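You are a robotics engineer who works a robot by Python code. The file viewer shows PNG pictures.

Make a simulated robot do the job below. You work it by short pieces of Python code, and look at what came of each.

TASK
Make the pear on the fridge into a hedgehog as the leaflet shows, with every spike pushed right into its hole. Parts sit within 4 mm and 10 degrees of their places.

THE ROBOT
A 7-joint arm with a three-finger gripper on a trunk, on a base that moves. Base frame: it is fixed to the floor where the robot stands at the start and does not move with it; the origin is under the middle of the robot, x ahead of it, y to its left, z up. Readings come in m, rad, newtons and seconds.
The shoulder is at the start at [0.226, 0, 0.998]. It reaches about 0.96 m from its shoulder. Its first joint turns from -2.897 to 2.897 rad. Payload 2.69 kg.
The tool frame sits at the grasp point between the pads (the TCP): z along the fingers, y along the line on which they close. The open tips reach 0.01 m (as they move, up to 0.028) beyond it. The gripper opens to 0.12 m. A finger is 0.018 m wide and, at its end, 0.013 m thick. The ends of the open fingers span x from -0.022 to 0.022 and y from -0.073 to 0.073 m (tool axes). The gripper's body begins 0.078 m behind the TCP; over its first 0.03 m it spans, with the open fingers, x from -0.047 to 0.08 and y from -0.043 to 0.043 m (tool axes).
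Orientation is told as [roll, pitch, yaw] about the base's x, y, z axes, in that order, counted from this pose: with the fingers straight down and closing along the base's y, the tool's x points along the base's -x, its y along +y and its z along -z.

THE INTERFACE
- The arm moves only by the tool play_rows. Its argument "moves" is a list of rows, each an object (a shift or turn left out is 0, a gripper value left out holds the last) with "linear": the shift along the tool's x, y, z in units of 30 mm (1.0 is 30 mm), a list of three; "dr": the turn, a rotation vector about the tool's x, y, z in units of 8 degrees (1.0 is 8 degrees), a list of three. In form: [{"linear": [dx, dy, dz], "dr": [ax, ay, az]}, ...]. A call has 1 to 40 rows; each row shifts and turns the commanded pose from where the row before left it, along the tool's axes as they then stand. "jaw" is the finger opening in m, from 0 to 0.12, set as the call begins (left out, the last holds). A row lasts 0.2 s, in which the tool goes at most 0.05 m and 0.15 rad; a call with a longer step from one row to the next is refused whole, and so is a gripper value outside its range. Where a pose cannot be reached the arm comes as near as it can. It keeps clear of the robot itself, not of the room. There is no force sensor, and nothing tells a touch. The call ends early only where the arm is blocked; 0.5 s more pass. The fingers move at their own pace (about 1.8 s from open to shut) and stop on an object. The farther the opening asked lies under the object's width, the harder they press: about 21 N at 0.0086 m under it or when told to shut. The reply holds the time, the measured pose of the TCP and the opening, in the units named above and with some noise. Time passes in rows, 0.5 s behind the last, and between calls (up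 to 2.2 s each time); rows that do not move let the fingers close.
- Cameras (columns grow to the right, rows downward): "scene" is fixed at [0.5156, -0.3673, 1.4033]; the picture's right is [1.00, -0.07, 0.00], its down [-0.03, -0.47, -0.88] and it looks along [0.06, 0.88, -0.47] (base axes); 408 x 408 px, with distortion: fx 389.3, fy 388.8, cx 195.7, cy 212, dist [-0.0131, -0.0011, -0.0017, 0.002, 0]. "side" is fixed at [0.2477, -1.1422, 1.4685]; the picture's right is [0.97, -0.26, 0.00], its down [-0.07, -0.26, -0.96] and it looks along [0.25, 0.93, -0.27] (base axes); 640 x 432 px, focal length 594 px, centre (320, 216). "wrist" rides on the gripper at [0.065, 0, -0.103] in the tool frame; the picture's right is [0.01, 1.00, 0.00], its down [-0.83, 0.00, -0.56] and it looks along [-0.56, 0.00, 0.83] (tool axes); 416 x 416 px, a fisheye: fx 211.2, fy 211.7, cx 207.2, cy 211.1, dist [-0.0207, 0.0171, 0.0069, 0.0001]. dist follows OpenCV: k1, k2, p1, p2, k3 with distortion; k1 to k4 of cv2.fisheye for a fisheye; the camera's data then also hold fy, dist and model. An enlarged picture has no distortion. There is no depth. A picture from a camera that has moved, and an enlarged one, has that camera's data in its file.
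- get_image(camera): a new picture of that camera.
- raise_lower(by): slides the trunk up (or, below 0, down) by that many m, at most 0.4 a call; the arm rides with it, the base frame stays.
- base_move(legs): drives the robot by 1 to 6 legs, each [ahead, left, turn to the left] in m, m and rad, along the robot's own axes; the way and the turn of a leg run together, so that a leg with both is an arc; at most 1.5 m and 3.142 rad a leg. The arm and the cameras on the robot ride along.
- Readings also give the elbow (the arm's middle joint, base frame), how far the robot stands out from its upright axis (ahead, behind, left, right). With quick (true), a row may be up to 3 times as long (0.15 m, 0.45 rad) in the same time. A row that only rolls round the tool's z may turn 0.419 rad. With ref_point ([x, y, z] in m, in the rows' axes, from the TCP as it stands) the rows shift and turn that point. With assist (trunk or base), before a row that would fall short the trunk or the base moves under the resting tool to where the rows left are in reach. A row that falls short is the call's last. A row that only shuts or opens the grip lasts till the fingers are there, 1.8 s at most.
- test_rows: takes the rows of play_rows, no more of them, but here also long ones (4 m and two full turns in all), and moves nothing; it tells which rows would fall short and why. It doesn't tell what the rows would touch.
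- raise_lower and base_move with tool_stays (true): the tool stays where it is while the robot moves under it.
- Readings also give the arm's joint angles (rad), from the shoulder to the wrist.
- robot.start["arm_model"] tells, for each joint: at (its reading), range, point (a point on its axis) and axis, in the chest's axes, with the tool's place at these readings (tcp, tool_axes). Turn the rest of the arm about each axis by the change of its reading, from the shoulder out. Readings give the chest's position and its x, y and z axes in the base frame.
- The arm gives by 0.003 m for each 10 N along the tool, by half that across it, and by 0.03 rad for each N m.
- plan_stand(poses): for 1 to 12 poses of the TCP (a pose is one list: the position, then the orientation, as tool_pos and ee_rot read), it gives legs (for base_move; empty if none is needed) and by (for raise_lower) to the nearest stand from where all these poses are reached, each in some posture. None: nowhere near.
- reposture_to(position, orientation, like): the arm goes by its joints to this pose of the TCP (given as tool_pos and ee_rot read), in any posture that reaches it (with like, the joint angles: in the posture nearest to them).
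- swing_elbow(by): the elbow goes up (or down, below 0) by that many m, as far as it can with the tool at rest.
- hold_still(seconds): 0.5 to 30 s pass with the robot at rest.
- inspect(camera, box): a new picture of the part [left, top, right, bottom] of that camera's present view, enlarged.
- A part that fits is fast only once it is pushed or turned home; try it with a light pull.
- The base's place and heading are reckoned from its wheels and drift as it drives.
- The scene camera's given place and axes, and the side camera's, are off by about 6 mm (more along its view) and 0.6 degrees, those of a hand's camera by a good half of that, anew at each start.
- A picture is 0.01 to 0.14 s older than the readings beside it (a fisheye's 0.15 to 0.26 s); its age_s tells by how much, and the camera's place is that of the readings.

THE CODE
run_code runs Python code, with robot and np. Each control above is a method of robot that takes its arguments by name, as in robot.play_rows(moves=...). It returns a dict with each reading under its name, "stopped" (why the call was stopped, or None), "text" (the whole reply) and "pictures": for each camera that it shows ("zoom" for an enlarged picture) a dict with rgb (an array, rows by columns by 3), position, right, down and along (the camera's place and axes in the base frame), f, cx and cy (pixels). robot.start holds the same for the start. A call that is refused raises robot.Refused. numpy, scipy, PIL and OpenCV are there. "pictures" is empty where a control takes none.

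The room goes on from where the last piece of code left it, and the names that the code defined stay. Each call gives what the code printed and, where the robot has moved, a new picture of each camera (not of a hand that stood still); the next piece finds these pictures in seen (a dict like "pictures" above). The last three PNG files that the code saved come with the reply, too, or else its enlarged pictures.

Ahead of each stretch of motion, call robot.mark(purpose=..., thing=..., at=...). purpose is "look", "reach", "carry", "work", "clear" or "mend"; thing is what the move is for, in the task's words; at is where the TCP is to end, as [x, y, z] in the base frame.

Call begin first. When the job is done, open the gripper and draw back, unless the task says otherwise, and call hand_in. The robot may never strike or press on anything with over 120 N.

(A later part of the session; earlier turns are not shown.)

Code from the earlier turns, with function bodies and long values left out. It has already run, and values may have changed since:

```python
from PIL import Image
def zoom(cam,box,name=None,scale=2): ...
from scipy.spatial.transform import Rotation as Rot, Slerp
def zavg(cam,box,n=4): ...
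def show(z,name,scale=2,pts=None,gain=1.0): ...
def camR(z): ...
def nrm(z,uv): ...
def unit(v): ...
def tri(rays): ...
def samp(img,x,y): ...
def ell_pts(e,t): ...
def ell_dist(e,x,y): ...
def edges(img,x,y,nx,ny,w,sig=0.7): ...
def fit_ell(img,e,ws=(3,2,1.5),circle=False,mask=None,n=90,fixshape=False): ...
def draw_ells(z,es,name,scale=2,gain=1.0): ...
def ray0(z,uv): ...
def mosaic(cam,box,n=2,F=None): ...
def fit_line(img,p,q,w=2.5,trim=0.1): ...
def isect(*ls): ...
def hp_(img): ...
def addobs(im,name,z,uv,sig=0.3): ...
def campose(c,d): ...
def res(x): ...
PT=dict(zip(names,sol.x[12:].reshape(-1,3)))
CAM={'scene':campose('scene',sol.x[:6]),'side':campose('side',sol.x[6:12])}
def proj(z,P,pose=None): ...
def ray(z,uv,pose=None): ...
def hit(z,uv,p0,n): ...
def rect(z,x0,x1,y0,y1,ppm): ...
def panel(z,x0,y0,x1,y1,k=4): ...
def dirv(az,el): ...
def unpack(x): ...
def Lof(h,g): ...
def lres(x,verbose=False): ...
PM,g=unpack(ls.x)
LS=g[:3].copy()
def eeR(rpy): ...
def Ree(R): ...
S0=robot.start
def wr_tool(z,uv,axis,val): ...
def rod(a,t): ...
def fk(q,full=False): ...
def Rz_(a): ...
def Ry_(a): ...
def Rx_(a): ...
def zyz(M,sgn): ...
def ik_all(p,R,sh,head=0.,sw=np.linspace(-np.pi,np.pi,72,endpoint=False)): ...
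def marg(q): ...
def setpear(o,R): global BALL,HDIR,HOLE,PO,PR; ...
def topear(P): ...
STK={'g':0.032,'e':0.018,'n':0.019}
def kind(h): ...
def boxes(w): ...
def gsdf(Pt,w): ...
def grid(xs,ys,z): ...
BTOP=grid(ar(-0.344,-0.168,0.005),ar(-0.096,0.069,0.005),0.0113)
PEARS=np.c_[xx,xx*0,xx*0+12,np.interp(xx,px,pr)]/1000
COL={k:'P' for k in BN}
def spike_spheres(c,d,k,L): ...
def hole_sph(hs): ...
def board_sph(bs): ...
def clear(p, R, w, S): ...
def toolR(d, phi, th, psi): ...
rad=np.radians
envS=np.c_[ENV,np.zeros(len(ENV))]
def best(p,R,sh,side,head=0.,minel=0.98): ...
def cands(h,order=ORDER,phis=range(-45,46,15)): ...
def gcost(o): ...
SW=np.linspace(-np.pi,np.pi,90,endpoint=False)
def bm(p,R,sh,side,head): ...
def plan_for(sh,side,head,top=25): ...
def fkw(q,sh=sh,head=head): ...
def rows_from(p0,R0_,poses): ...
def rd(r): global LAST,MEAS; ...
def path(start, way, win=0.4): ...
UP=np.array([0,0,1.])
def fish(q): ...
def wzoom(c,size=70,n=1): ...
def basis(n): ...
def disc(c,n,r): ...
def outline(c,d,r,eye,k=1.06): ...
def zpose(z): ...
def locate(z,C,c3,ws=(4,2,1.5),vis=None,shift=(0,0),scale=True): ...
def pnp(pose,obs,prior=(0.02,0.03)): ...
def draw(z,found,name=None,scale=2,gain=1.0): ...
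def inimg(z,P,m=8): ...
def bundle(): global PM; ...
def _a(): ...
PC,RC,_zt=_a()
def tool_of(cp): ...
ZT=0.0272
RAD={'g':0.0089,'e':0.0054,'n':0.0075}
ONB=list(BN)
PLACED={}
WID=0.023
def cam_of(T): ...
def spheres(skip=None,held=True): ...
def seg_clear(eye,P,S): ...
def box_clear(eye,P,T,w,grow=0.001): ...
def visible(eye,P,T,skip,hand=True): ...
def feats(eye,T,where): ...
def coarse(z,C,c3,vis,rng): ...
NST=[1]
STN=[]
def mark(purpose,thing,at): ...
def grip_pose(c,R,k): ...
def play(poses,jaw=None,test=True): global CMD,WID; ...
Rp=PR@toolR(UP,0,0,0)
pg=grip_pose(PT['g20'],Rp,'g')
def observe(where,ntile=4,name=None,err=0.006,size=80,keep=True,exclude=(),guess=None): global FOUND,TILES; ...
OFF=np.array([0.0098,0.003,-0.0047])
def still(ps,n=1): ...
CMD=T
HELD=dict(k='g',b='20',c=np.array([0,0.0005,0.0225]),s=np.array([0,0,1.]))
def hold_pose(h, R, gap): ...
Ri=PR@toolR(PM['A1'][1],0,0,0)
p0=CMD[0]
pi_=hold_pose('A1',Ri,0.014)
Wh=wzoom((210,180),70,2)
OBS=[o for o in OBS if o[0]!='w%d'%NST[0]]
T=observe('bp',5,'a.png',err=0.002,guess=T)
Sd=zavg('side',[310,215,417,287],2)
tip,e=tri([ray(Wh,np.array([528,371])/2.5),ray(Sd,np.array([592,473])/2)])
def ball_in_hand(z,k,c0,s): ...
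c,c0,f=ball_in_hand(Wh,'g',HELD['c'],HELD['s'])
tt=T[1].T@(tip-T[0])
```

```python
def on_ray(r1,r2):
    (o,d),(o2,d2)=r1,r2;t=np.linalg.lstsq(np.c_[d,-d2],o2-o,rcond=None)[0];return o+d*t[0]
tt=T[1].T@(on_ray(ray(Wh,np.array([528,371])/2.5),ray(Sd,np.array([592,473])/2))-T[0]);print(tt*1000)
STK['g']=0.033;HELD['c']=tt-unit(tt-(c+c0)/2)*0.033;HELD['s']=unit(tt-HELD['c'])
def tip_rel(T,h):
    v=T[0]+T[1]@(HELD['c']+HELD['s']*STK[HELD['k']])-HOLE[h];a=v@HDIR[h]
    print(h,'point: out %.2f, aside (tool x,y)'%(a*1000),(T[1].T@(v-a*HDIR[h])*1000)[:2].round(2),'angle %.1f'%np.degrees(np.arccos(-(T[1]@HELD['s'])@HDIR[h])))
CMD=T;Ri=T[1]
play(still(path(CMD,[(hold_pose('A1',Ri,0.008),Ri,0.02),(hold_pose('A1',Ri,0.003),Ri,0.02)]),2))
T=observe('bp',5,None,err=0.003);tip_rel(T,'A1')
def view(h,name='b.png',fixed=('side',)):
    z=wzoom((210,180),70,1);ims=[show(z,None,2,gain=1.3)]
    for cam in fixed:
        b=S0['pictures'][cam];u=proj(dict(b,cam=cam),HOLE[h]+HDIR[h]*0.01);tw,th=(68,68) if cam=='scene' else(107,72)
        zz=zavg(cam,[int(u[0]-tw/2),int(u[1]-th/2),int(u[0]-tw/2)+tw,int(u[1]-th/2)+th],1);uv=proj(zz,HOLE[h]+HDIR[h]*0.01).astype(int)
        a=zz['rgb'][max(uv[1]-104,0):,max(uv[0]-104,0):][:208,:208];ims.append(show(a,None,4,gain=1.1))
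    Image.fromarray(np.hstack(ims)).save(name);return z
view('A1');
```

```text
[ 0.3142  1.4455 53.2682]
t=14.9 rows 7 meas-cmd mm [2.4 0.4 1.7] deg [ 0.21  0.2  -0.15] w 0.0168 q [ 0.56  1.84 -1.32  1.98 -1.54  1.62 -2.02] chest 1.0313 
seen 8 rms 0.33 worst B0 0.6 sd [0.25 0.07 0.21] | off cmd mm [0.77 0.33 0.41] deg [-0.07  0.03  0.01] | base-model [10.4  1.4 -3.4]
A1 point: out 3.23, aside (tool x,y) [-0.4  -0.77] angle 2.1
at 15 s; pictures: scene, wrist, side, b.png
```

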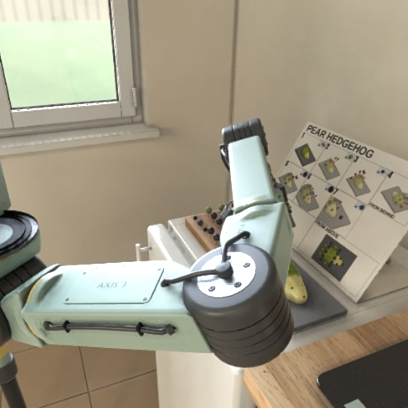

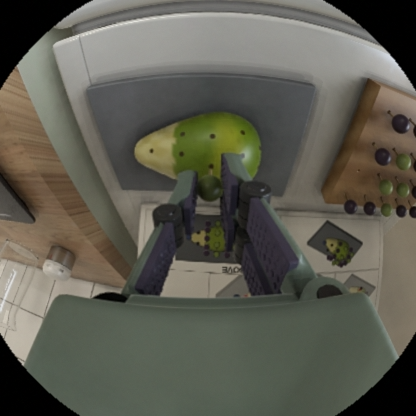

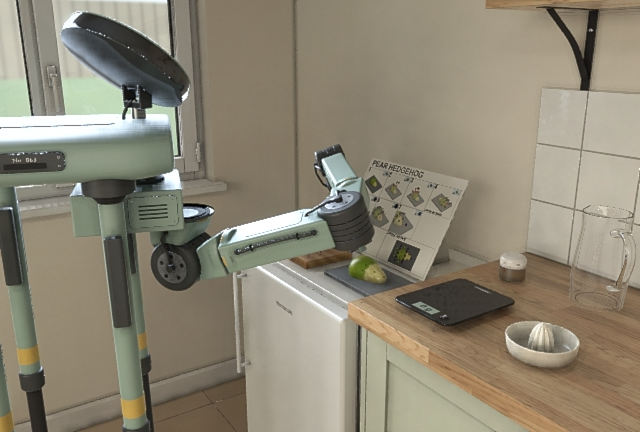

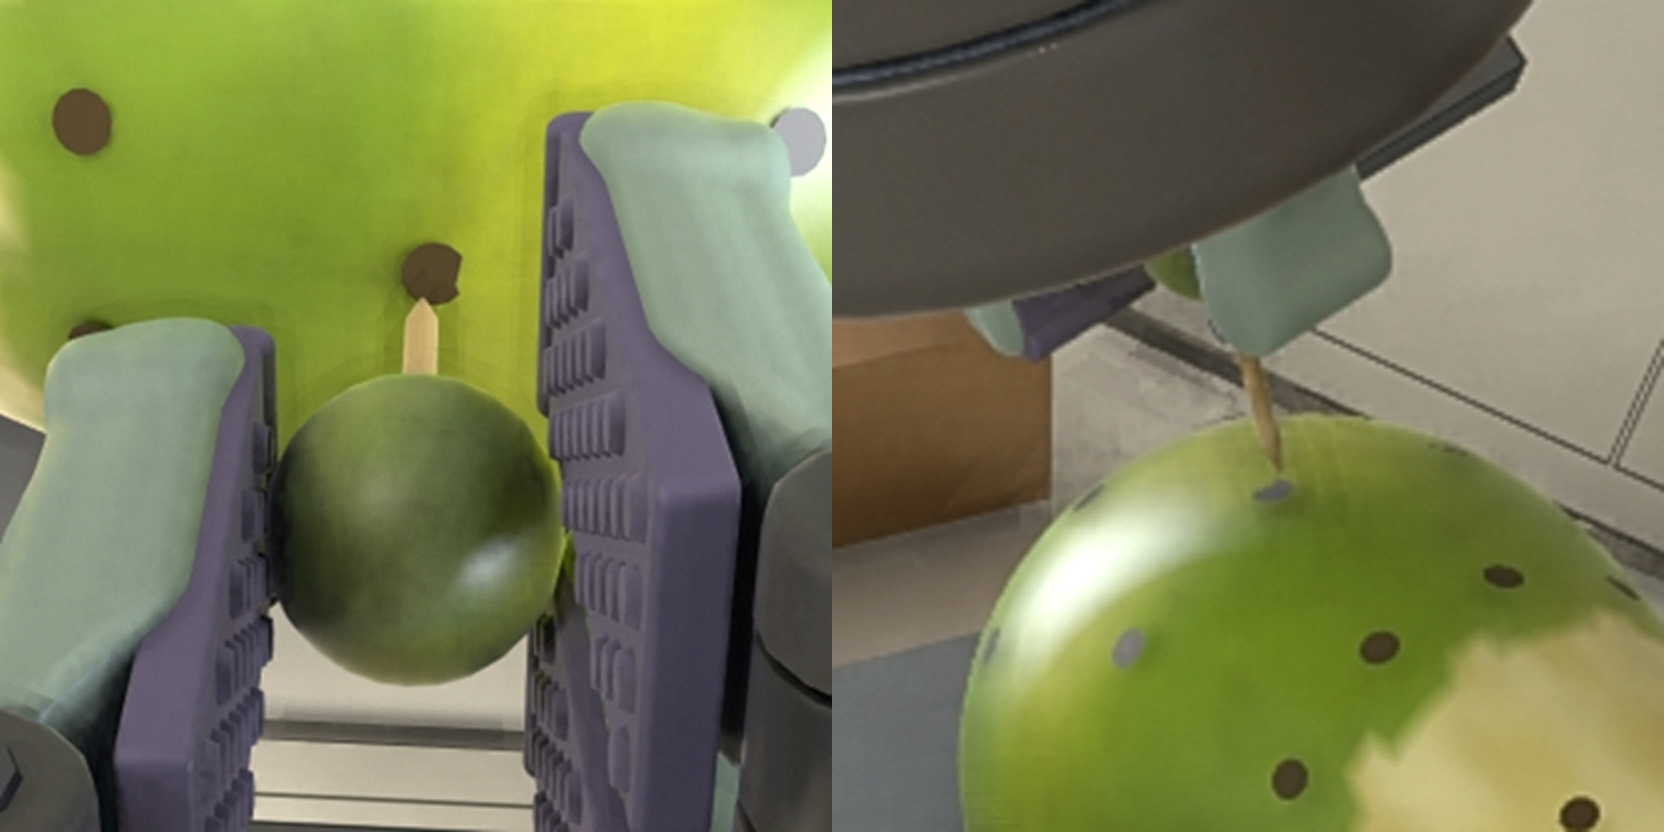

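```python
mark('work','green spike',hold_pose('A1',Ri,-0.013))
CMD=T;Ri=T[1]
play(still(path(CMD,[(hold_pose('A1',Ri,0.001),Ri,0.01),(hold_pose('A1',Ri,-0.005),Ri,0.015)]),1))
T=observe('bp',5,None,err=0.003,exclude=('A1',));tip_rel(T,'A1')
z=view('A1');c,c0,f=ball_in_hand(z,'g',HELD['c'],HELD['s']);print(c*1000,c0*1000)
```

```text
t=16.4 rows 7 meas-cmd mm [1.3 0.8 0.3] deg [ 0.22  0.06 -0.08] w 0.0168 q [ 0.56  1.83 -1.34  1.98 -1.56  1.61 -2.02] chest 1.0313 
seen 8 rms 0.45 worst B0 1.0 sd [0.21 0.06 0.19] | off cmd mm [-0.07  0.81  0.64] deg [-0.12  0.05 -0.01] | base-model [10.2  1.7 -5. ]
A1 point: out -4.64, aside (tool x,y) [-0.91  0.05] angle 2.2
[ 0.1603  0.332  18.5932] [ 0.      0.3374 18.8969]
at 16 s; pictures: scene, wrist, side, b.png
```

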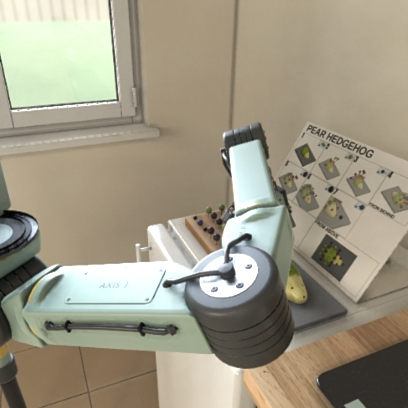

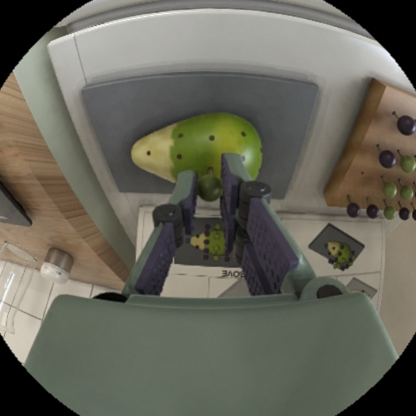

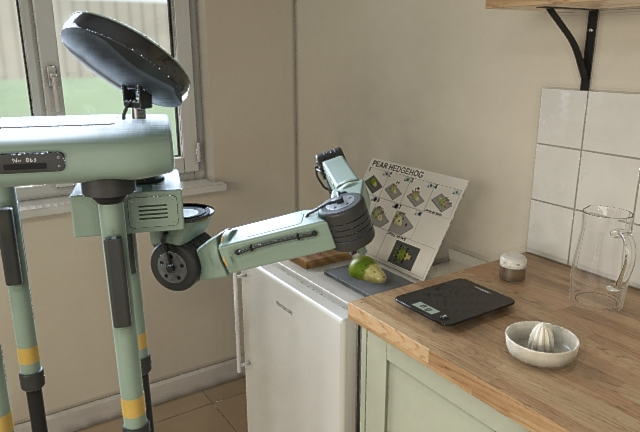

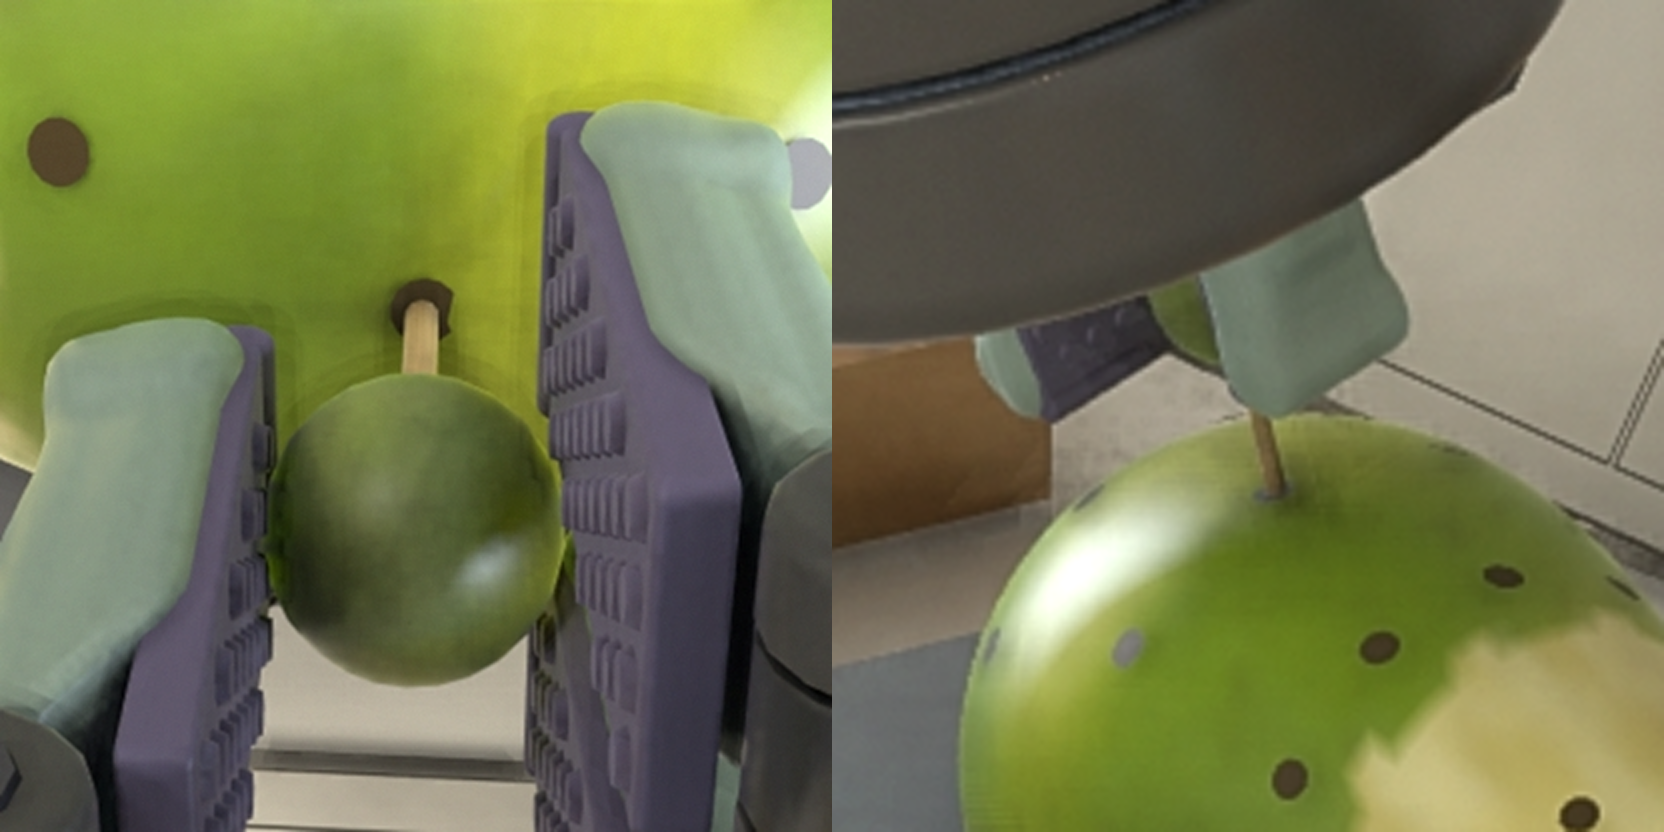

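```python
HELD['c']=np.array([0,0.00035,0.019]);HELD['s']=unit(tt-HELD['c']);STK['g']=np.linalg.norm(tt-HELD['c'])
def ball_pose(h,R,out): return BALL[h]+HDIR[h]*out-R@HELD['c']
def ball_rel(T,h,c=None):
    v=T[0]+T[1]@(HELD['c'] if c is None else c)-BALL[h];a=v@HDIR[h]
    print(h,'berry: out of place %.2f, aside (tool x,y)'%(a*1000),(T[1].T@(v-a*HDIR[h])*1000)[:2].round(2))
ball_rel(T,'A1')
CMD=T;Ri=T[1]
play(still(path(CMD,[(ball_pose('A1',Ri,-0.002),Ri,0.015)]),2))
T=observe('bp',5,None,err=0.003,exclude=('A1',));ball_rel(T,'A1')
z=view('A1');c,c0,f=ball_in_hand(z,'g',HELD['c'],HELD['s']);print(c*1000,c0*1000)
```

```text
A1 berry: out of place 9.72, aside (tool x,y) [-1.34 -1.15]
t=18.1 rows 8 meas-cmd mm [ 0.7 -1.8  2.3] deg [ 0.74  0.07 -0.06] w 0.0168 q [ 0.56  1.82 -1.35  1.99 -1.58  1.59 -2.01] chest 1.0314 
seen 9 rms 0.47 worst B0 0.9 sd [0.17 0.05 0.18] | off cmd mm [-0.99 -0.43  2.06] deg [ 0.52 -0.12 -0.02] | base-model [ 9.2  0.9 -4.4]
A1 berry: out of place 0.16, aside (tool x,y) [-0.18  0.84]
[ 0.6316  0.365  17.4833] [ 0.      0.3868 18.6776]
at 18 s; pictures: scene, wrist, side, b.png
```

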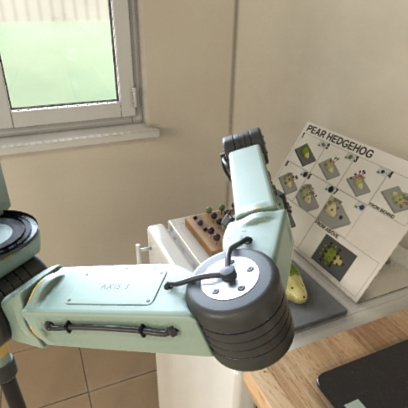

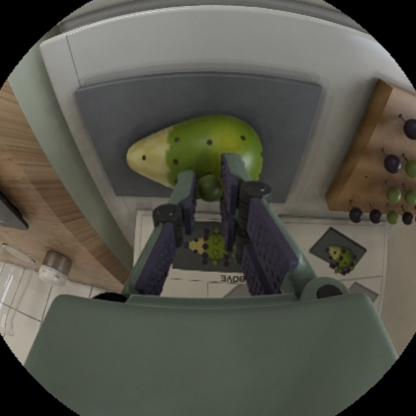

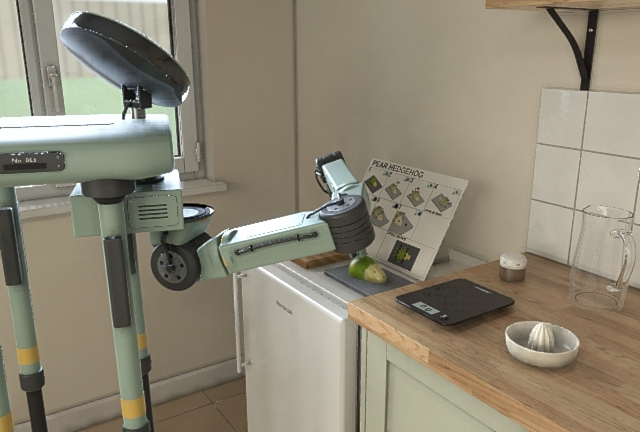

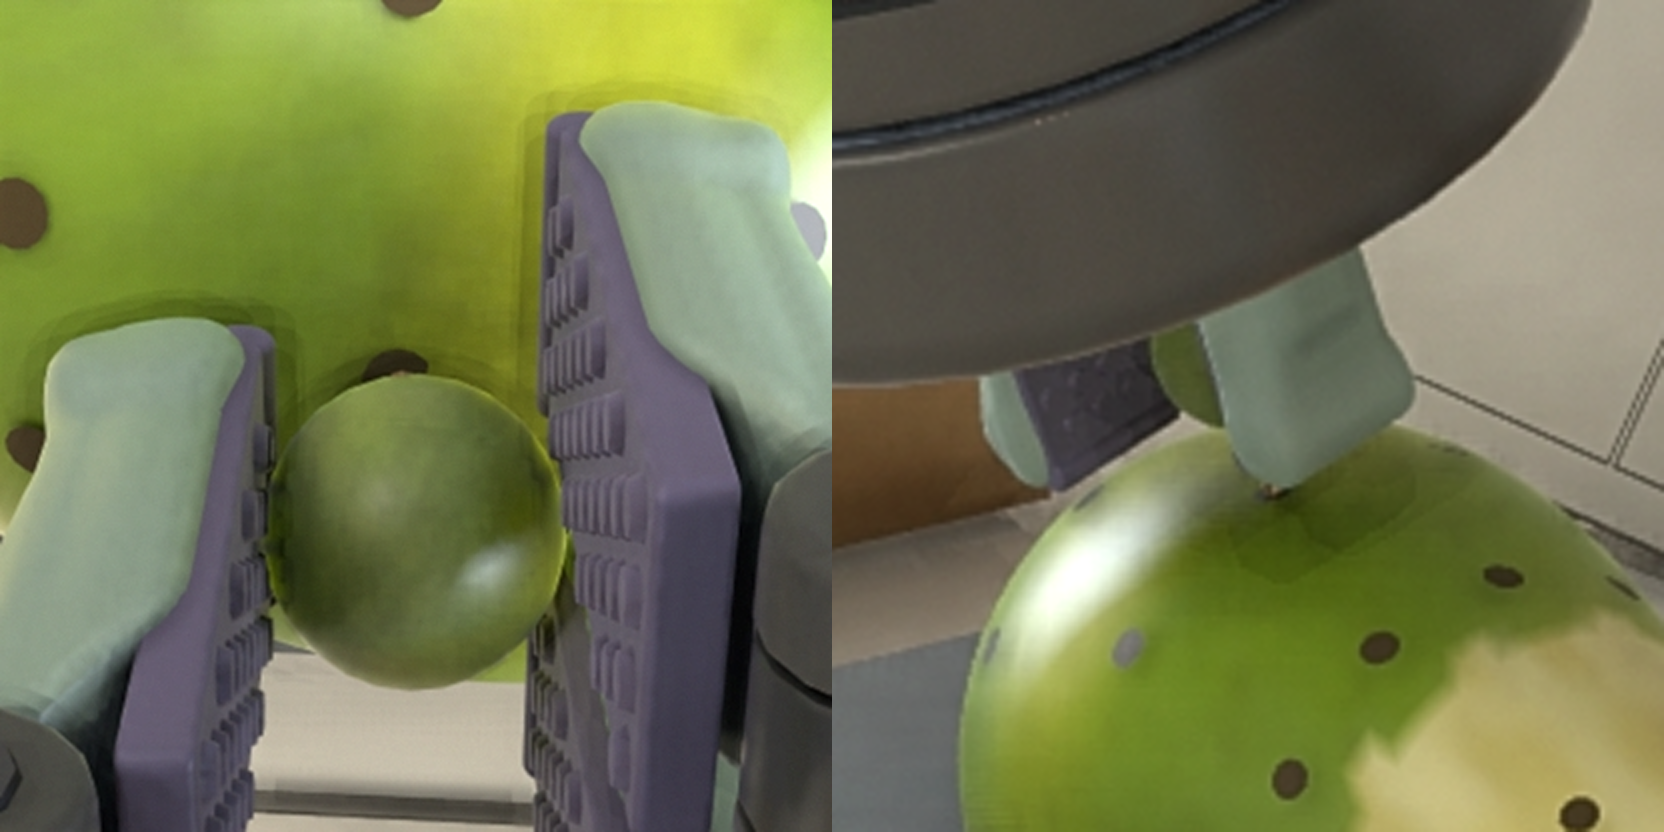

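```python
Th=T
def hand_check(h,name='b.png',where='bp'):
    global T,CB
    T=observe(where,5,None,err=0.004,exclude=(h,));z=view(h,name);c,c0,f=ball_in_hand(z,HELD['k'],HELD['c'],HELD['s']);CB=c0;print('in hand',(c*1000).round(2),(c0*1000).round(2));ball_rel(T,h,c0)
play(still(path(CMD,[(CMD[0]+HDIR['A1']*0.004,CMD[1],0.015)],0.2),2))
hand_check('A1')
```

```text
t=19.2 rows 5 meas-cmd mm [-0.4 -0.4 -2.3] deg [0.51 0.12 0.02] w 0.0168 q [ 0.56  1.82 -1.35  1.99 -1.57  1.59 -2.01] chest 1.0313 
seen 8 rms 0.40 worst C0 0.7 sd [0.17 0.05 0.18] | off cmd mm [-0.64 -0.14 -1.97] deg [ 0.29 -0.08 -0.03] | base-model [ 9.7  2.7 -5. ]
in hand [ 0.15  0.43 18.6 ] [ 0.    0.43 18.88]
A1 berry: out of place 0.34, aside (tool x,y) [0.76 0.87]
at 19 s; pictures: scene, wrist, side, b.png
```

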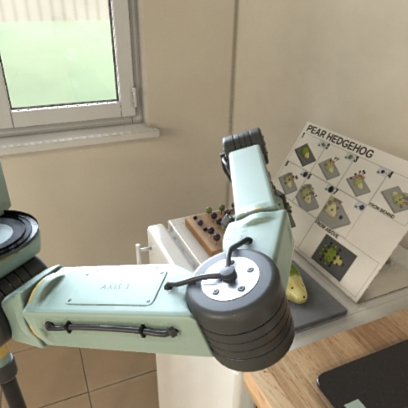

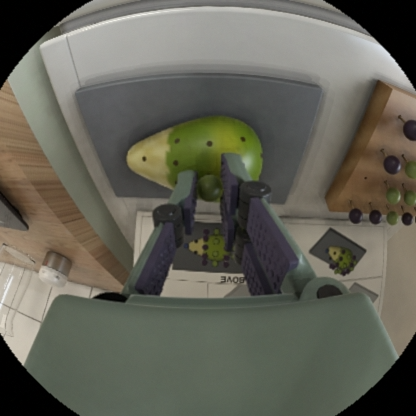

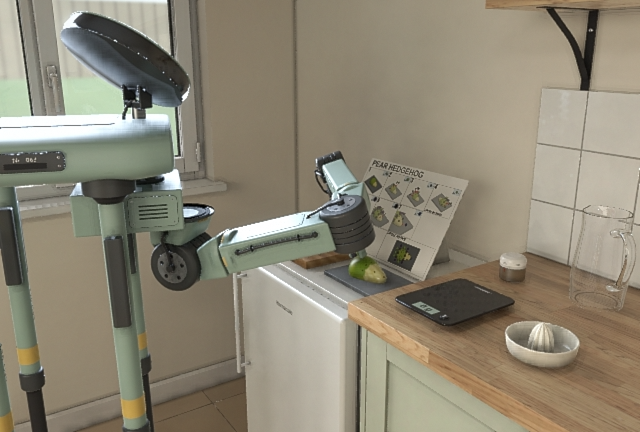

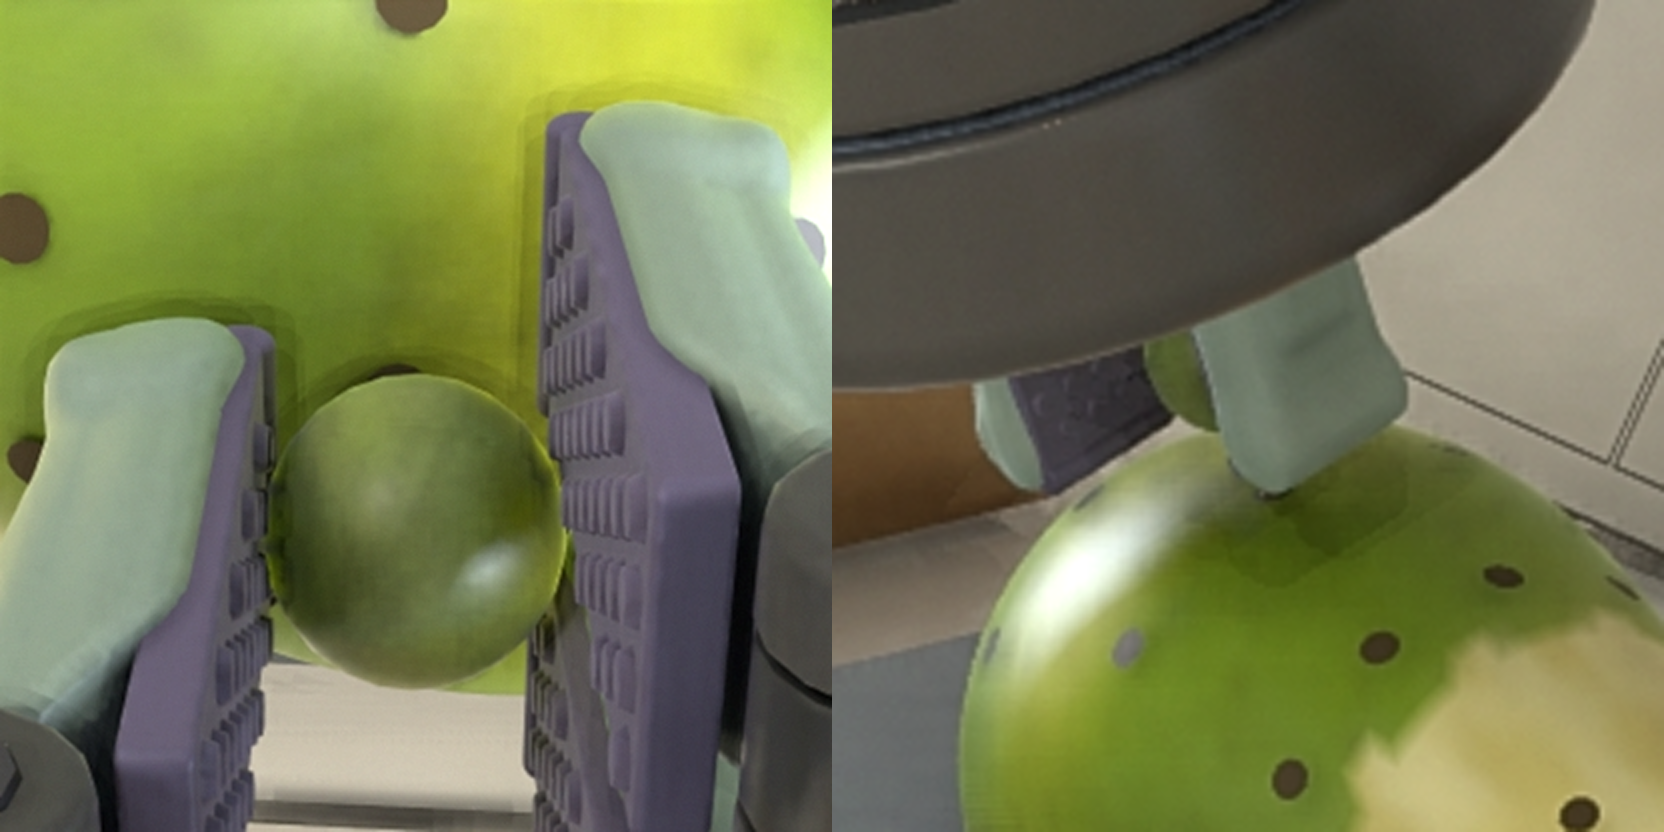

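```python
mark('clear','green spike',CMD[0]+HDIR['A1']*0.03)
Tp=T
play([CMD]*3,jaw=0.023)
HB=HELD;HELD=None;PLACED['A1']=BALL['A1'].copy()
T=observe('bp',5,'a.png',err=0.003,exclude=('pA1',),guess=Tp)
print('hand moved (tool axes)',Tp[1].T@((T[0]+T[1][:,2]*0.02)-(Tp[0]+Tp[1][:,2]*0.02))*1000)
z=view('A1');c,c0,f=ball_in_hand(z,'g',HB['c'],HB['s']);print(c*1000,c0*1000,'nominal',T[1].T@(BALL['A1']-T[0])*1000)
```

```text
t=20.4 rows 3 meas-cmd mm [-0.3 -0.8 -1. ] deg [0.51 0.12 0.02] w 0.0229 q [ 0.56  1.82 -1.35  1.99 -1.57  1.6  -2.01] chest 1.0313 
seen 8 rms 0.50 worst B0 1.0 sd [0.18 0.06 0.19] | off cmd mm [-1.   -1.21 -0.93] deg [ 0.37 -0.08 -0.01] | base-model [10.6  2.5 -4.7]
hand moved (tool axes) [ 0.7004  0.2665 -1.3506]
[-0.0582 -0.4739 19.5595] [ 0.     -0.4751 19.4488] nominal [-1.4631 -0.7078 20.5729]
at 20 s; pictures: scene, wrist, side, a.png, b.png
```

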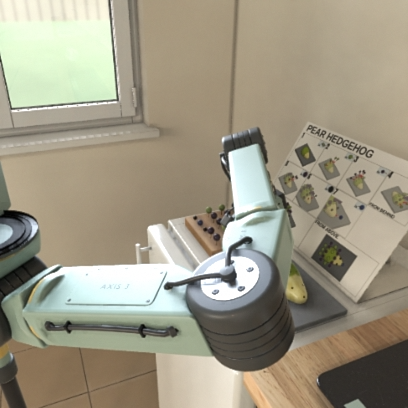

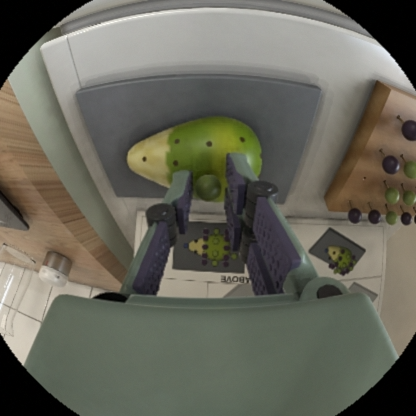

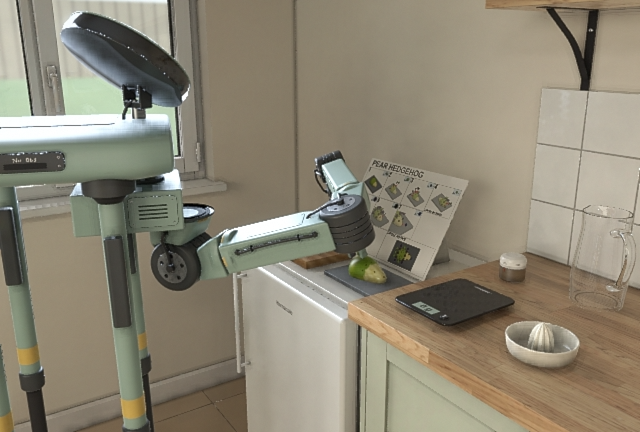

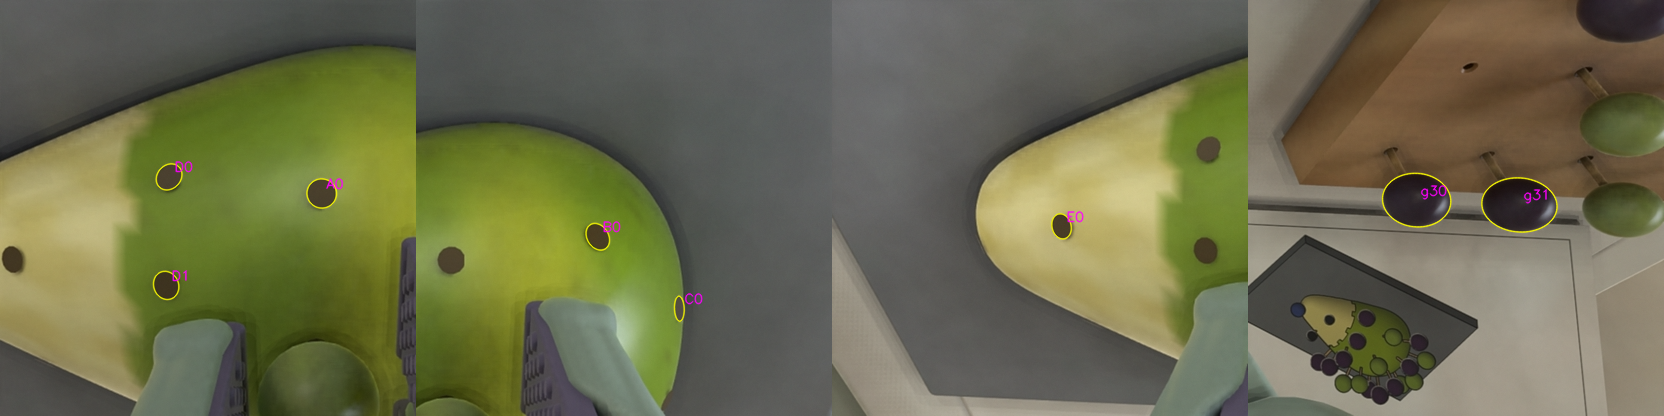

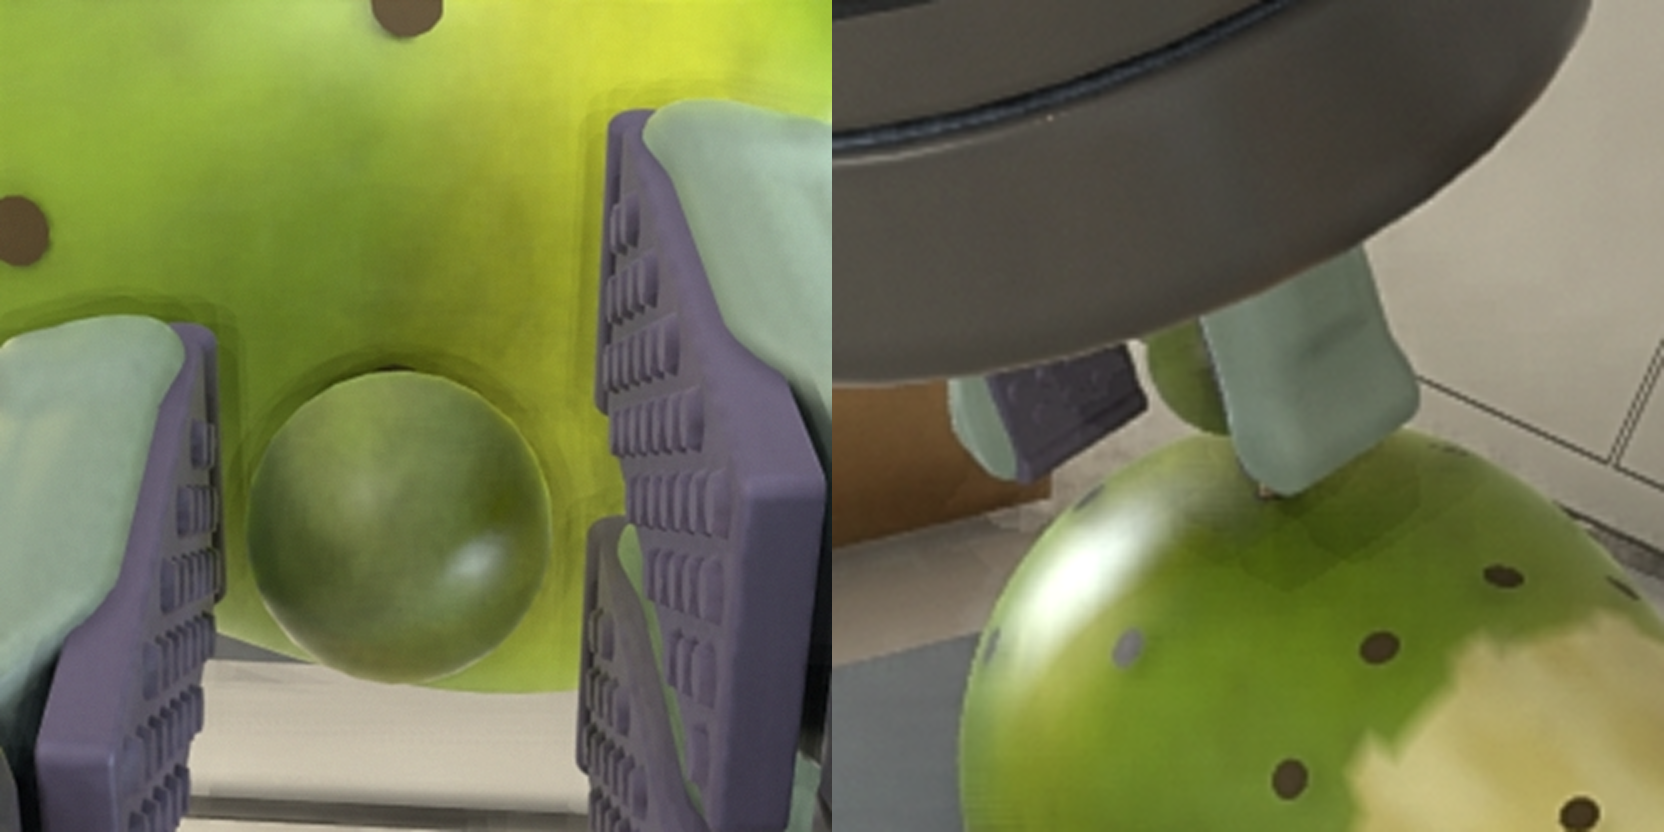

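```python
STK={'g':0.0342,'e':0.019,'n':0.020};EG={'g':0.005,'e':0.003,'n':0.004};GW={'g':0.0168,'e':0.008,'n':0.0135};OPEN={'g':0.0225,'e':0.0155,'n':0.02}
CH=lambda k:np.array([0,{'g':0.0004,'e':0.001,'n':0.0006}[k],ZT-EG[k]])
SHW=np.array(LAST['chest position'])+[0.1,0,0]-OFF
def placed_sph(hs): return [s for h in hs for s in spike_spheres(topear(PLACED.get(h,BALL[h])),PM[h][1],kind(h),Lof(h,LS)/1000)]
def toP(T): return topear(T[0]),PR.T@T[1]
def stack(*L): return np.vstack([np.array(a).reshape(-1,4) for a in L])
def ins_clear(h,g,extra=(),wopen=None):
    k=kind(h);R=toolR(PM[h][1],*rad(g));c=topear(BALL[h]);d=PM[h][1];p=c-R@CH(k);prev=[x for x in list(PLACED)+list(extra) if x!=h]
    S=stack(PEARS,placed_sph(prev));S2=stack(envS,board_sph(ONB));S2=S2[np.linalg.norm(S2[:,:3]-c,axis=1)<0.36];wo=wopen or GW[k]+0.0045
    f1=min(clear(p+d*s,R,GW[k],S)[0] for s in(-0.001,0.004,0.009,0.015,0.025));f2=min(clear(p-R[:,2]*s,R,wo,S)[0] for s in(0,0.005,0.012))
    fe,b=clear(p-d*0.001,R,wo,S2);b=min(b,clear(p,R,wo,S)[1],clear(p+d*0.03,R,wo,S2)[1],clear(p-R[:,2]*0.025,R,wo,S2)[1])
    return min(f1,fe),min(f2,fe),b
def pick_clear(b,g,yaw,gone=()):
    k=kind(b);R=toolR(UP,rad(yaw),*rad(g[1:]));c=topear(PT['g'+b]);p=c-R@CH(k);S=stack(board_sph([x for x in ONB if x!=b and x not in gone]),np.c_[BTOP,np.zeros(len(BTOP))][np.linalg.norm(BTOP-c,axis=1)<0.05])
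    f=min([clear(p-R[:,2]*s,R,OPEN[k],S)[0] for s in(0,0.004,0.009,0.016)]+[clear(p+UP*s,R,GW[k],S)[0] for s in(0.005,0.012)])
    S2=stack(envS,S,PEARS,placed_sph(PLACED));return f,clear(p,R,OPEN[k],S2)[1]
def qbest(p,R):
    q,el,sw=ik_all(p,R,SHW,0.,SW)
    if len(q)==0: return -1,None
    m=np.where((q[:,2]<0)&(q[:,5]>0)&(el[:,2]>1.0),marg(q),-9);i=m.argmax();return min(m[i],(q[0,3]-0.35)*0.5),q[i]
def tipvis(g,k='g'):
    s=Rot.from_rotvec([-rad(g[2]),rad(g[1]),0]).as_matrix()[:,2];c=CH(k);P=c+s*np.linspace(RAD[k],STK[k],26)[:,None]
    v=seg_clear(PC,P,np.array([np.r_[c,RAD[k]+0.0003]]))&box_clear(PC,P,(np.zeros(3),np.eye(3)),GW[k],0.0005);n=0
    for a in v[::-1]:
        if not a: break
        n+=1
    return n*(STK[k]-RAD[k])/25
def options(h,extra=(),phis=range(-45,46,15),ths=(-10,-5,0,10,20,30,40),psis=(-30,-20,-10,0,10,20,30),n=6):
    k=kind(h);out=[]
    for phi in phis:
        for th in ths:
            for psi in psis:
                g=(phi,th,psi)
                if np.hypot(th,psi)>46: continue
                R=PR@toolR(PM[h][1],*rad(g));p=BALL[h]-R@CH(k);m,q=qbest(p,R);m=min(m,qbest(p+HDIR[h]*0.03,R)[0])
                if m<0.03: continue
                f1,f2,b=ins_clear(h,g,extra)
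                if f1<0.0003 or b<0.008: continue
                tv=tipvis(g,k)
                c=abs(phi)*0.003+(th/40)**2*0.4+(psi/25)**2*0.5+(max(0.005-f1,0)/0.002)**2*0.5+(max(0.003-f2,0)/0.002)**2*0.5+(max(0.022-b,0)/0.01)**2*0.4+(max(0.15-m,0)/0.1)**2+(max(0.006-tv,0)/0.006)*1.0+(max(0.4-q[5],0)/0.2)**2
                out.append((c,g,f1,f2,b,m,tv,q))
    out.sort(key=lambda o:o[0])
    for c,g,f1,f2,b,m,tv,q in out[:n]: print(h,g,'cost %.2f fingers %.1f open %.1f body %.0f joint %.2f tip %.0f'%(c,f1*1e3,f2*1e3,b*1e3,m,tv*1e3),q.round(1))
    return out
def picks(g,col,gone=(),n=4,yaws=range(-45,46,15)):
    out=[]
    for b in ONB:
        if COL[b]!=col or b in gone: continue
        for yaw in yaws:
            R=PR@toolR(UP,rad(yaw),*rad(g[1:]));p=PT['g'+b]-R@CH(kind(b));m=min(qbest(p,R)[0],qbest(p+UP*0.06,R)[0]);f,bd=pick_clear(b,g,yaw,gone)
            out.append(((max(0.005-f,0)/0.002)**2+(max(0.02-bd,0)/0.01)**2+(max(0.15-m,0)/0.1)**2+abs(yaw-g[0])*0.01+int(b[1])*0.05,b,yaw,f,bd,m))
    out.sort()
    for c,b,yaw,f,bd,m in out[:n]: print('  pick',b,yaw,'fingers %.1f body %.0f joint %.2f'%(f*1e3,bd*1e3,m))
    return out
o=options('A0',n=4);picks(o[0][1],'G')
o=options('A2',n=3);picks(o[0][1],'G',('21',))
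o=options('A3',('A2',),n=3);picks(o[0][1],'G',('21','22'));
```

```text
A0 (15, -5, 10) cost 0.81 fingers 4.1 open 4.3 body 37 joint 0.07 tip 8 [ 0.6  2.  -1.6  2.4 -2.1  1.5 -1.2]
A0 (-45, 0, -20) cost 0.90 fingers 7.7 open 7.2 body 33 joint 0.10 tip 5 [ 0.9  2.  -1.5  2.4 -1.9  0.9 -2.6]
A0 (0, -5, 10) cost 0.91 fingers 7.0 open 8.3 body 40 joint 0.06 tip 8 [ 0.5  2.  -1.6  2.5 -2.1  1.5 -1.3]
A0 (-45, -10, -10) cost 1.04 fingers 8.5 open 8.2 body 34 joint 0.11 tip 2 [ 0.7  1.9 -1.5  2.4 -2.   1.4 -2.4]
  pick 14 -45 fingers 5.8 body 35 joint 0.19
  pick 21 0 fingers 1.5 body 23 joint 0.16
  pick 24 30 fingers 0.5 body 24 joint 0.11
  pick 14 30 fingers 0.3 body 24 joint 0.18
A2 (0, 10, 0) cost 0.03 fingers 7.7 open 9.0 body 37 joint 0.18 tip 18 [ 0.3  1.9 -1.6  1.4 -1.2  1.8 -2.4]
A2 (15, 10, 0) cost 0.07 fingers 10.3 open 11.4 body 40 joint 0.17 tip 18 [ 0.2  2.  -1.7  1.4 -1.2  1.8 -2.1]
A2 (0, 0, -10) cost 0.08 fingers 8.4 open 10.1 body 43 joint 0.17 tip 13 [ 0.2  1.9 -1.7  1.2 -0.9  1.8 -2.5]
  pick 14 -45 fingers 5.7 body 27 joint 0.34
  pick 22 0 fingers 2.0 body 25 joint 0.30
  pick 11 0 fingers 0.5 body 27 joint 0.29
  pick 32 0 fingers 0.4 body 25 joint 0.30
A3 (0, 30, -20) cost 0.56 fingers 7.2 open 8.1 body 25 joint 0.14 tip 23 [ 0.1  1.9 -2.   0.9 -0.6  1.8 -2.6]
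A3 (15, 30, -20) cost 0.59 fingers 7.0 open 8.1 body 27 joint 0.18 tip 23 [ 0.1  1.9 -1.9  1.  -0.8  1.8 -2.3]
A3 (30, 30, -20) cost 0.64 fingers 6.5 open 7.8 body 24 joint 0.16 tip 23 [ 0.   2.  -2.   1.  -0.9  1.8 -2.1]
  pick 14 45 fingers 3.8 body 27 joint 0.25
  pick 24 45 fingers 3.9 body 9 joint 0.29
  pick 14 30 fingers 0.5 body 21 joint 0.33
  pick 32 -45 fingers 0.8 body 11 joint 0.11
at 20 s; pictures: none, as the robot has not moved
```

```python
def path_clear(poses,w,skip=(),start=None):
    S=stack(envS,PEARS,placed_sph([h for h in PLACED if h not in skip]),board_sph([b for b in ONB if b not in skip]),np.c_[BTOP[::3],np.zeros(len(BTOP[::3]))]);out=[];prev=start or CMD
    for T_ in poses:
        for s in(0.5,1):
            p=prev[0]*(1-s)+T_[0]*s;R=Slerp([0,1],Rot.from_matrix([prev[1],T_[1]]))(s).as_matrix();p,R=toP((p,R));f,b=clear(p,R,w,S);e=9
            if HELD is not None:
                k=HELD['k'];c=p+R@HELD['c'];Q=np.array(spike_spheres(c,-R@HELD['s'],k,STK[k]));e=(np.linalg.norm(Q[:,None,:3]-S[None,:,:3],axis=2)-Q[:,None,3]-S[None,:,3]).min()
            out.append((f,b,e))
        prev=T_
    return np.array(out)*1000
def via(Ta,Tb,zmin,s=0.5):
    R=Slerp([0,1],Rot.from_matrix([Ta[1],Tb[1]]))(s).as_matrix();a=Ta[0]+Ta[1][:,2]*0.022;b=Tb[0]+Tb[1][:,2]*0.022;m=a*(1-s)+b*s;m[2]=max(m[2],PO[2]+zmin)
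    return m-R[:,2]*0.022,R
def test_way(way):
    return robot.test_rows(moves=rows_from(*CMD,way))['text']
def to_pick(h,g,b,yaw,back=0.028,zmin=0.105,dry=False,first=1):
    global JOB,T
    k=kind(h);Rp=PR@toolR(UP,rad(yaw),*rad(g[1:]));pg=PT['g'+b]-Rp@CH(k);Ri=PR@toolR(PM[h][1],*rad(g));pi_=BALL[h]-Ri@CH(k)
    JOB=dict(h=h,g=g,b=b,k=k,Rp=Rp,Ri=Ri,name={'G':'green spike','P':'purple spike','E':'eye','N':'nose'}[COL[b]])
    A=(CMD[0]-CMD[1][:,2]*back,CMD[1]);B=(pg-Rp[:,2]*0.042,Rp);V=via(A,B,zmin,0.4)
    way=[(CMD[0]-CMD[1][:,2]*0.012,CMD[1],0.05),A+(0.12,),V+(0.22,),B+(0.22,),(pg-Rp[:,2]*0.02,Rp,0.07)]
    ps=[CMD]*first+still(path(CMD,way),2);cl=path_clear(ps,OPEN[k]);print('way: fingers',cl[2*first+4:,0].min().round(1),'body',cl[:,1].min().round(1))
    U=(pg+UP*0.05,Rp);Q=(pi_+HDIR[h]*0.045,Ri);t=test_way([w[:2] for w in way]+[(pg,Rp),U,via(U,Q,0.12),Q,(pi_-HDIR[h]*0.003,Ri),(pi_-Ri[:,2]*0.03,Ri)])
    if 'every row' not in t: raise RuntimeError(t)
    if dry: return
    assert cl[2*first+4:,0].min()>2 and cl[:,1].min()>8
    mark('reach',JOB['name'],pg);play(ps,jaw=None if abs(WID-OPEN[k])<0.003 else OPEN[k])
    T=observe('bp',5,None)
def descend(bias=0.0):
    global CMD,T
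    k=JOB['k'];CMD=T;R=T[1];pg=PT['g'+JOB['b']]-R@(CH(k)+[0,bias,0])
    play(still(path(CMD,[(pg-R[:,2]*0.013,R,0.04),(pg,R,0.03)]),2))
    T=observe('bp',5,None,err=0.003);print('berry in hand',(T[1].T@(PT['g'+JOB['b']]-T[0])*1000).round(2),'aim',CH(k)*1000)
def check_placed(hs=None,name='c.png',cams=('side','scene'),update=False):
    ims=[]
    for cam in cams:
        z=zavg(cam,{'side':[316,228,423,300],'scene':[250,240,318,308]}[cam],1);eye=CAM[cam][0];F={}
        for h in hs or PLACED:
            C=outline(PLACED[h],HDIR[h],RAD[kind(h)],eye,1.05);v=visible(eye,C,None,'p'+h,hand=False)
            if v.mean()<0.4: continue
            f=locate(z,C,PLACED[h],ws=(3,2,1.5),vis=v,shift=coarse(z,C,PLACED[h],v,9)[0])
            if f is None: continue
            F[h]=f;d=np.linalg.norm(PLACED[h]-eye)/z['f']*1000;print(cam,h,'off nominal in picture mm',((f['uv']-proj(z,BALL[h]))*d).round(1),'fit %.2f'%f['inl'])
        im=draw(z,F,None,1.5);ims.append(im[:612,120:840] if cam=='side' else im)
    Image.fromarray(np.hstack(ims)).save(name)
CMD=T
to_pick('A0',(10,-5,10),'21',0,first=0)
check_placed()
```

```text
way: fingers 3.2 body 30.2
t=23.2 rows 13 meas-cmd mm [3.2 0.2 1.9] deg [ 0.11  0.11 -0.04] w 0.0229 q [-0.23  1.85 -1.6   1.14 -1.32  1.86 -2.09] chest 1.0298 
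seen 11 rms 0.77 worst g12 1.5 sd [0.08 0.09 0.19] | off cmd mm [1.19 0.75 2.09] deg [0.11 0.12 0.13] | base-model [ 9.9  1.  -4.9]
side A1 off nominal in picture mm [0.4 1.3] fit 0.81
scene A1 off nominal in picture mm [0.2 1.2] fit 0.83
at 23 s; pictures: scene, wrist, side, c.png
```

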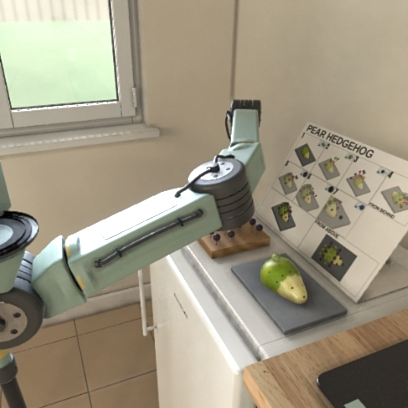

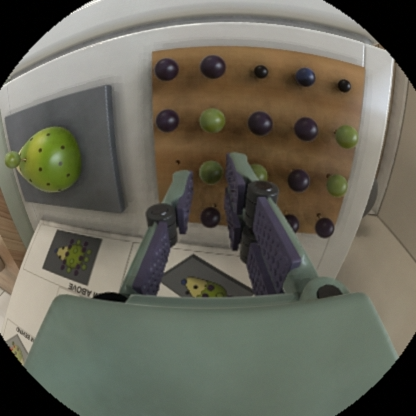

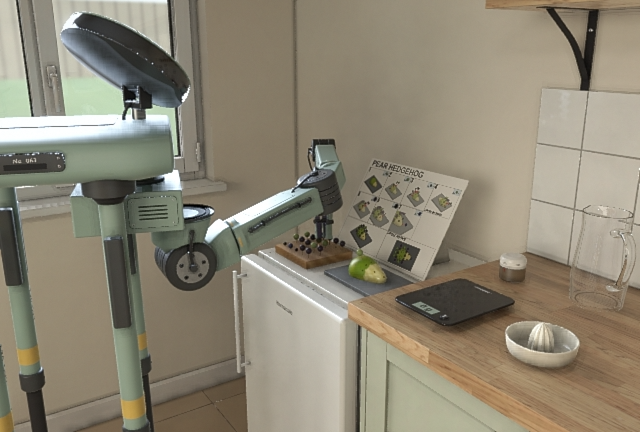

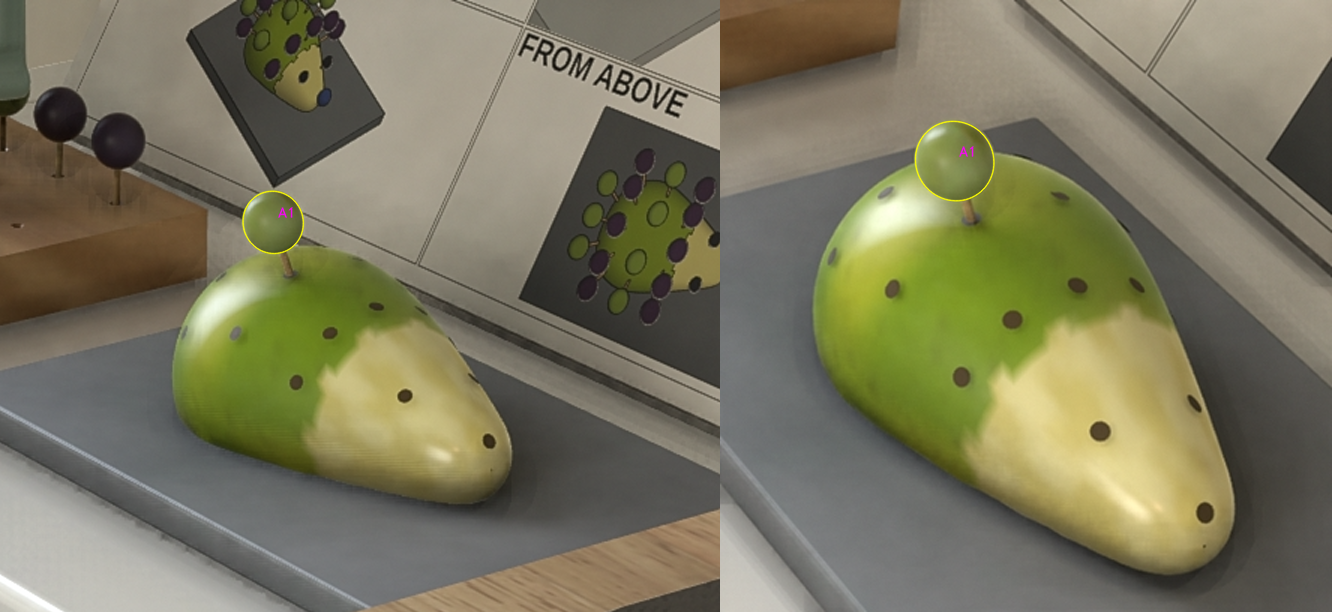

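```python
def ball_rays(h,cams=('side','scene')):
    rs=[]
    for cam in cams:
        z=zavg(cam,{'side':[316,228,423,300],'scene':[250,240,318,308]}[cam],2);eye=CAM[cam][0]
        C=outline(PLACED[h],HDIR[h],RAD[kind(h)],eye,1.05);v=visible(eye,C,None,'p'+h,hand=False)
        f=locate(z,C,PLACED[h],ws=(3,2,1.5),vis=v,shift=coarse(z,C,PLACED[h],v,9)[0]);rs.append(ray(z,f['uv']));print(cam,'r',RAD[kind(h)]*(1+f['grow']/f['rpx']))
    return rs
Tr=STN[-2]['T'];rs=ball_rays('A1')+[(Tr[0]+Tr[1]@PC,unit(Tr[1]@(c-PC)))]
pb,e=tri(rs);print('off nominal (tool axes)',Tr[1].T@(pb-BALL['A1'])*1000,np.array(e)*1000,'in hand',Tr[1].T@(pb-Tr[0])*1000,'radius',8.9*np.linalg.norm(Tr[1].T@(pb-Tr[0])-PC)/np.linalg.norm(c-PC))
for n,z,f in FOUND: print(n,'r %.2f'%(RAD[kind(n[1:])]*(1+f['grow']/f['rpx'])*1000) if n[0]=='g' else '',(f['uv']-proj(z,PT[n] if n[0]=='g' else HOLE[n])).round(1),end='; ')
```

```text
side r 0.00898738237844545
scene r 0.008973923485197433
off nominal (tool axes) [-0.0081  0.2432  1.6693] [0.0818 0.0754 0.0211] in hand [-1.4712 -0.4646 22.2422] radius 9.091407379084615
g02 r 5.38 [0.1 0.4]; g03 r 7.52 [ 0.1 -0.2]; g04 r 5.43 [-0.  -0.1]; g11 r 9.15 [0.2 0.2]; g12 r 8.94 [0.8 0.4]; g13 r 8.95 [-0.1 -0.3]; g14 r 8.97 [-0.2  0. ]; g21 r 9.12 [-0.6  0.1]; g23 r 8.86 [-0.2 -0. ]; g24 r 9.04 [ 0.3 -0.1]; g31 r 8.93 [-0.6 -0.1];
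at 23 s; pictures: 270_zoom.png, 271_zoom.png, 272_zoom.png
```

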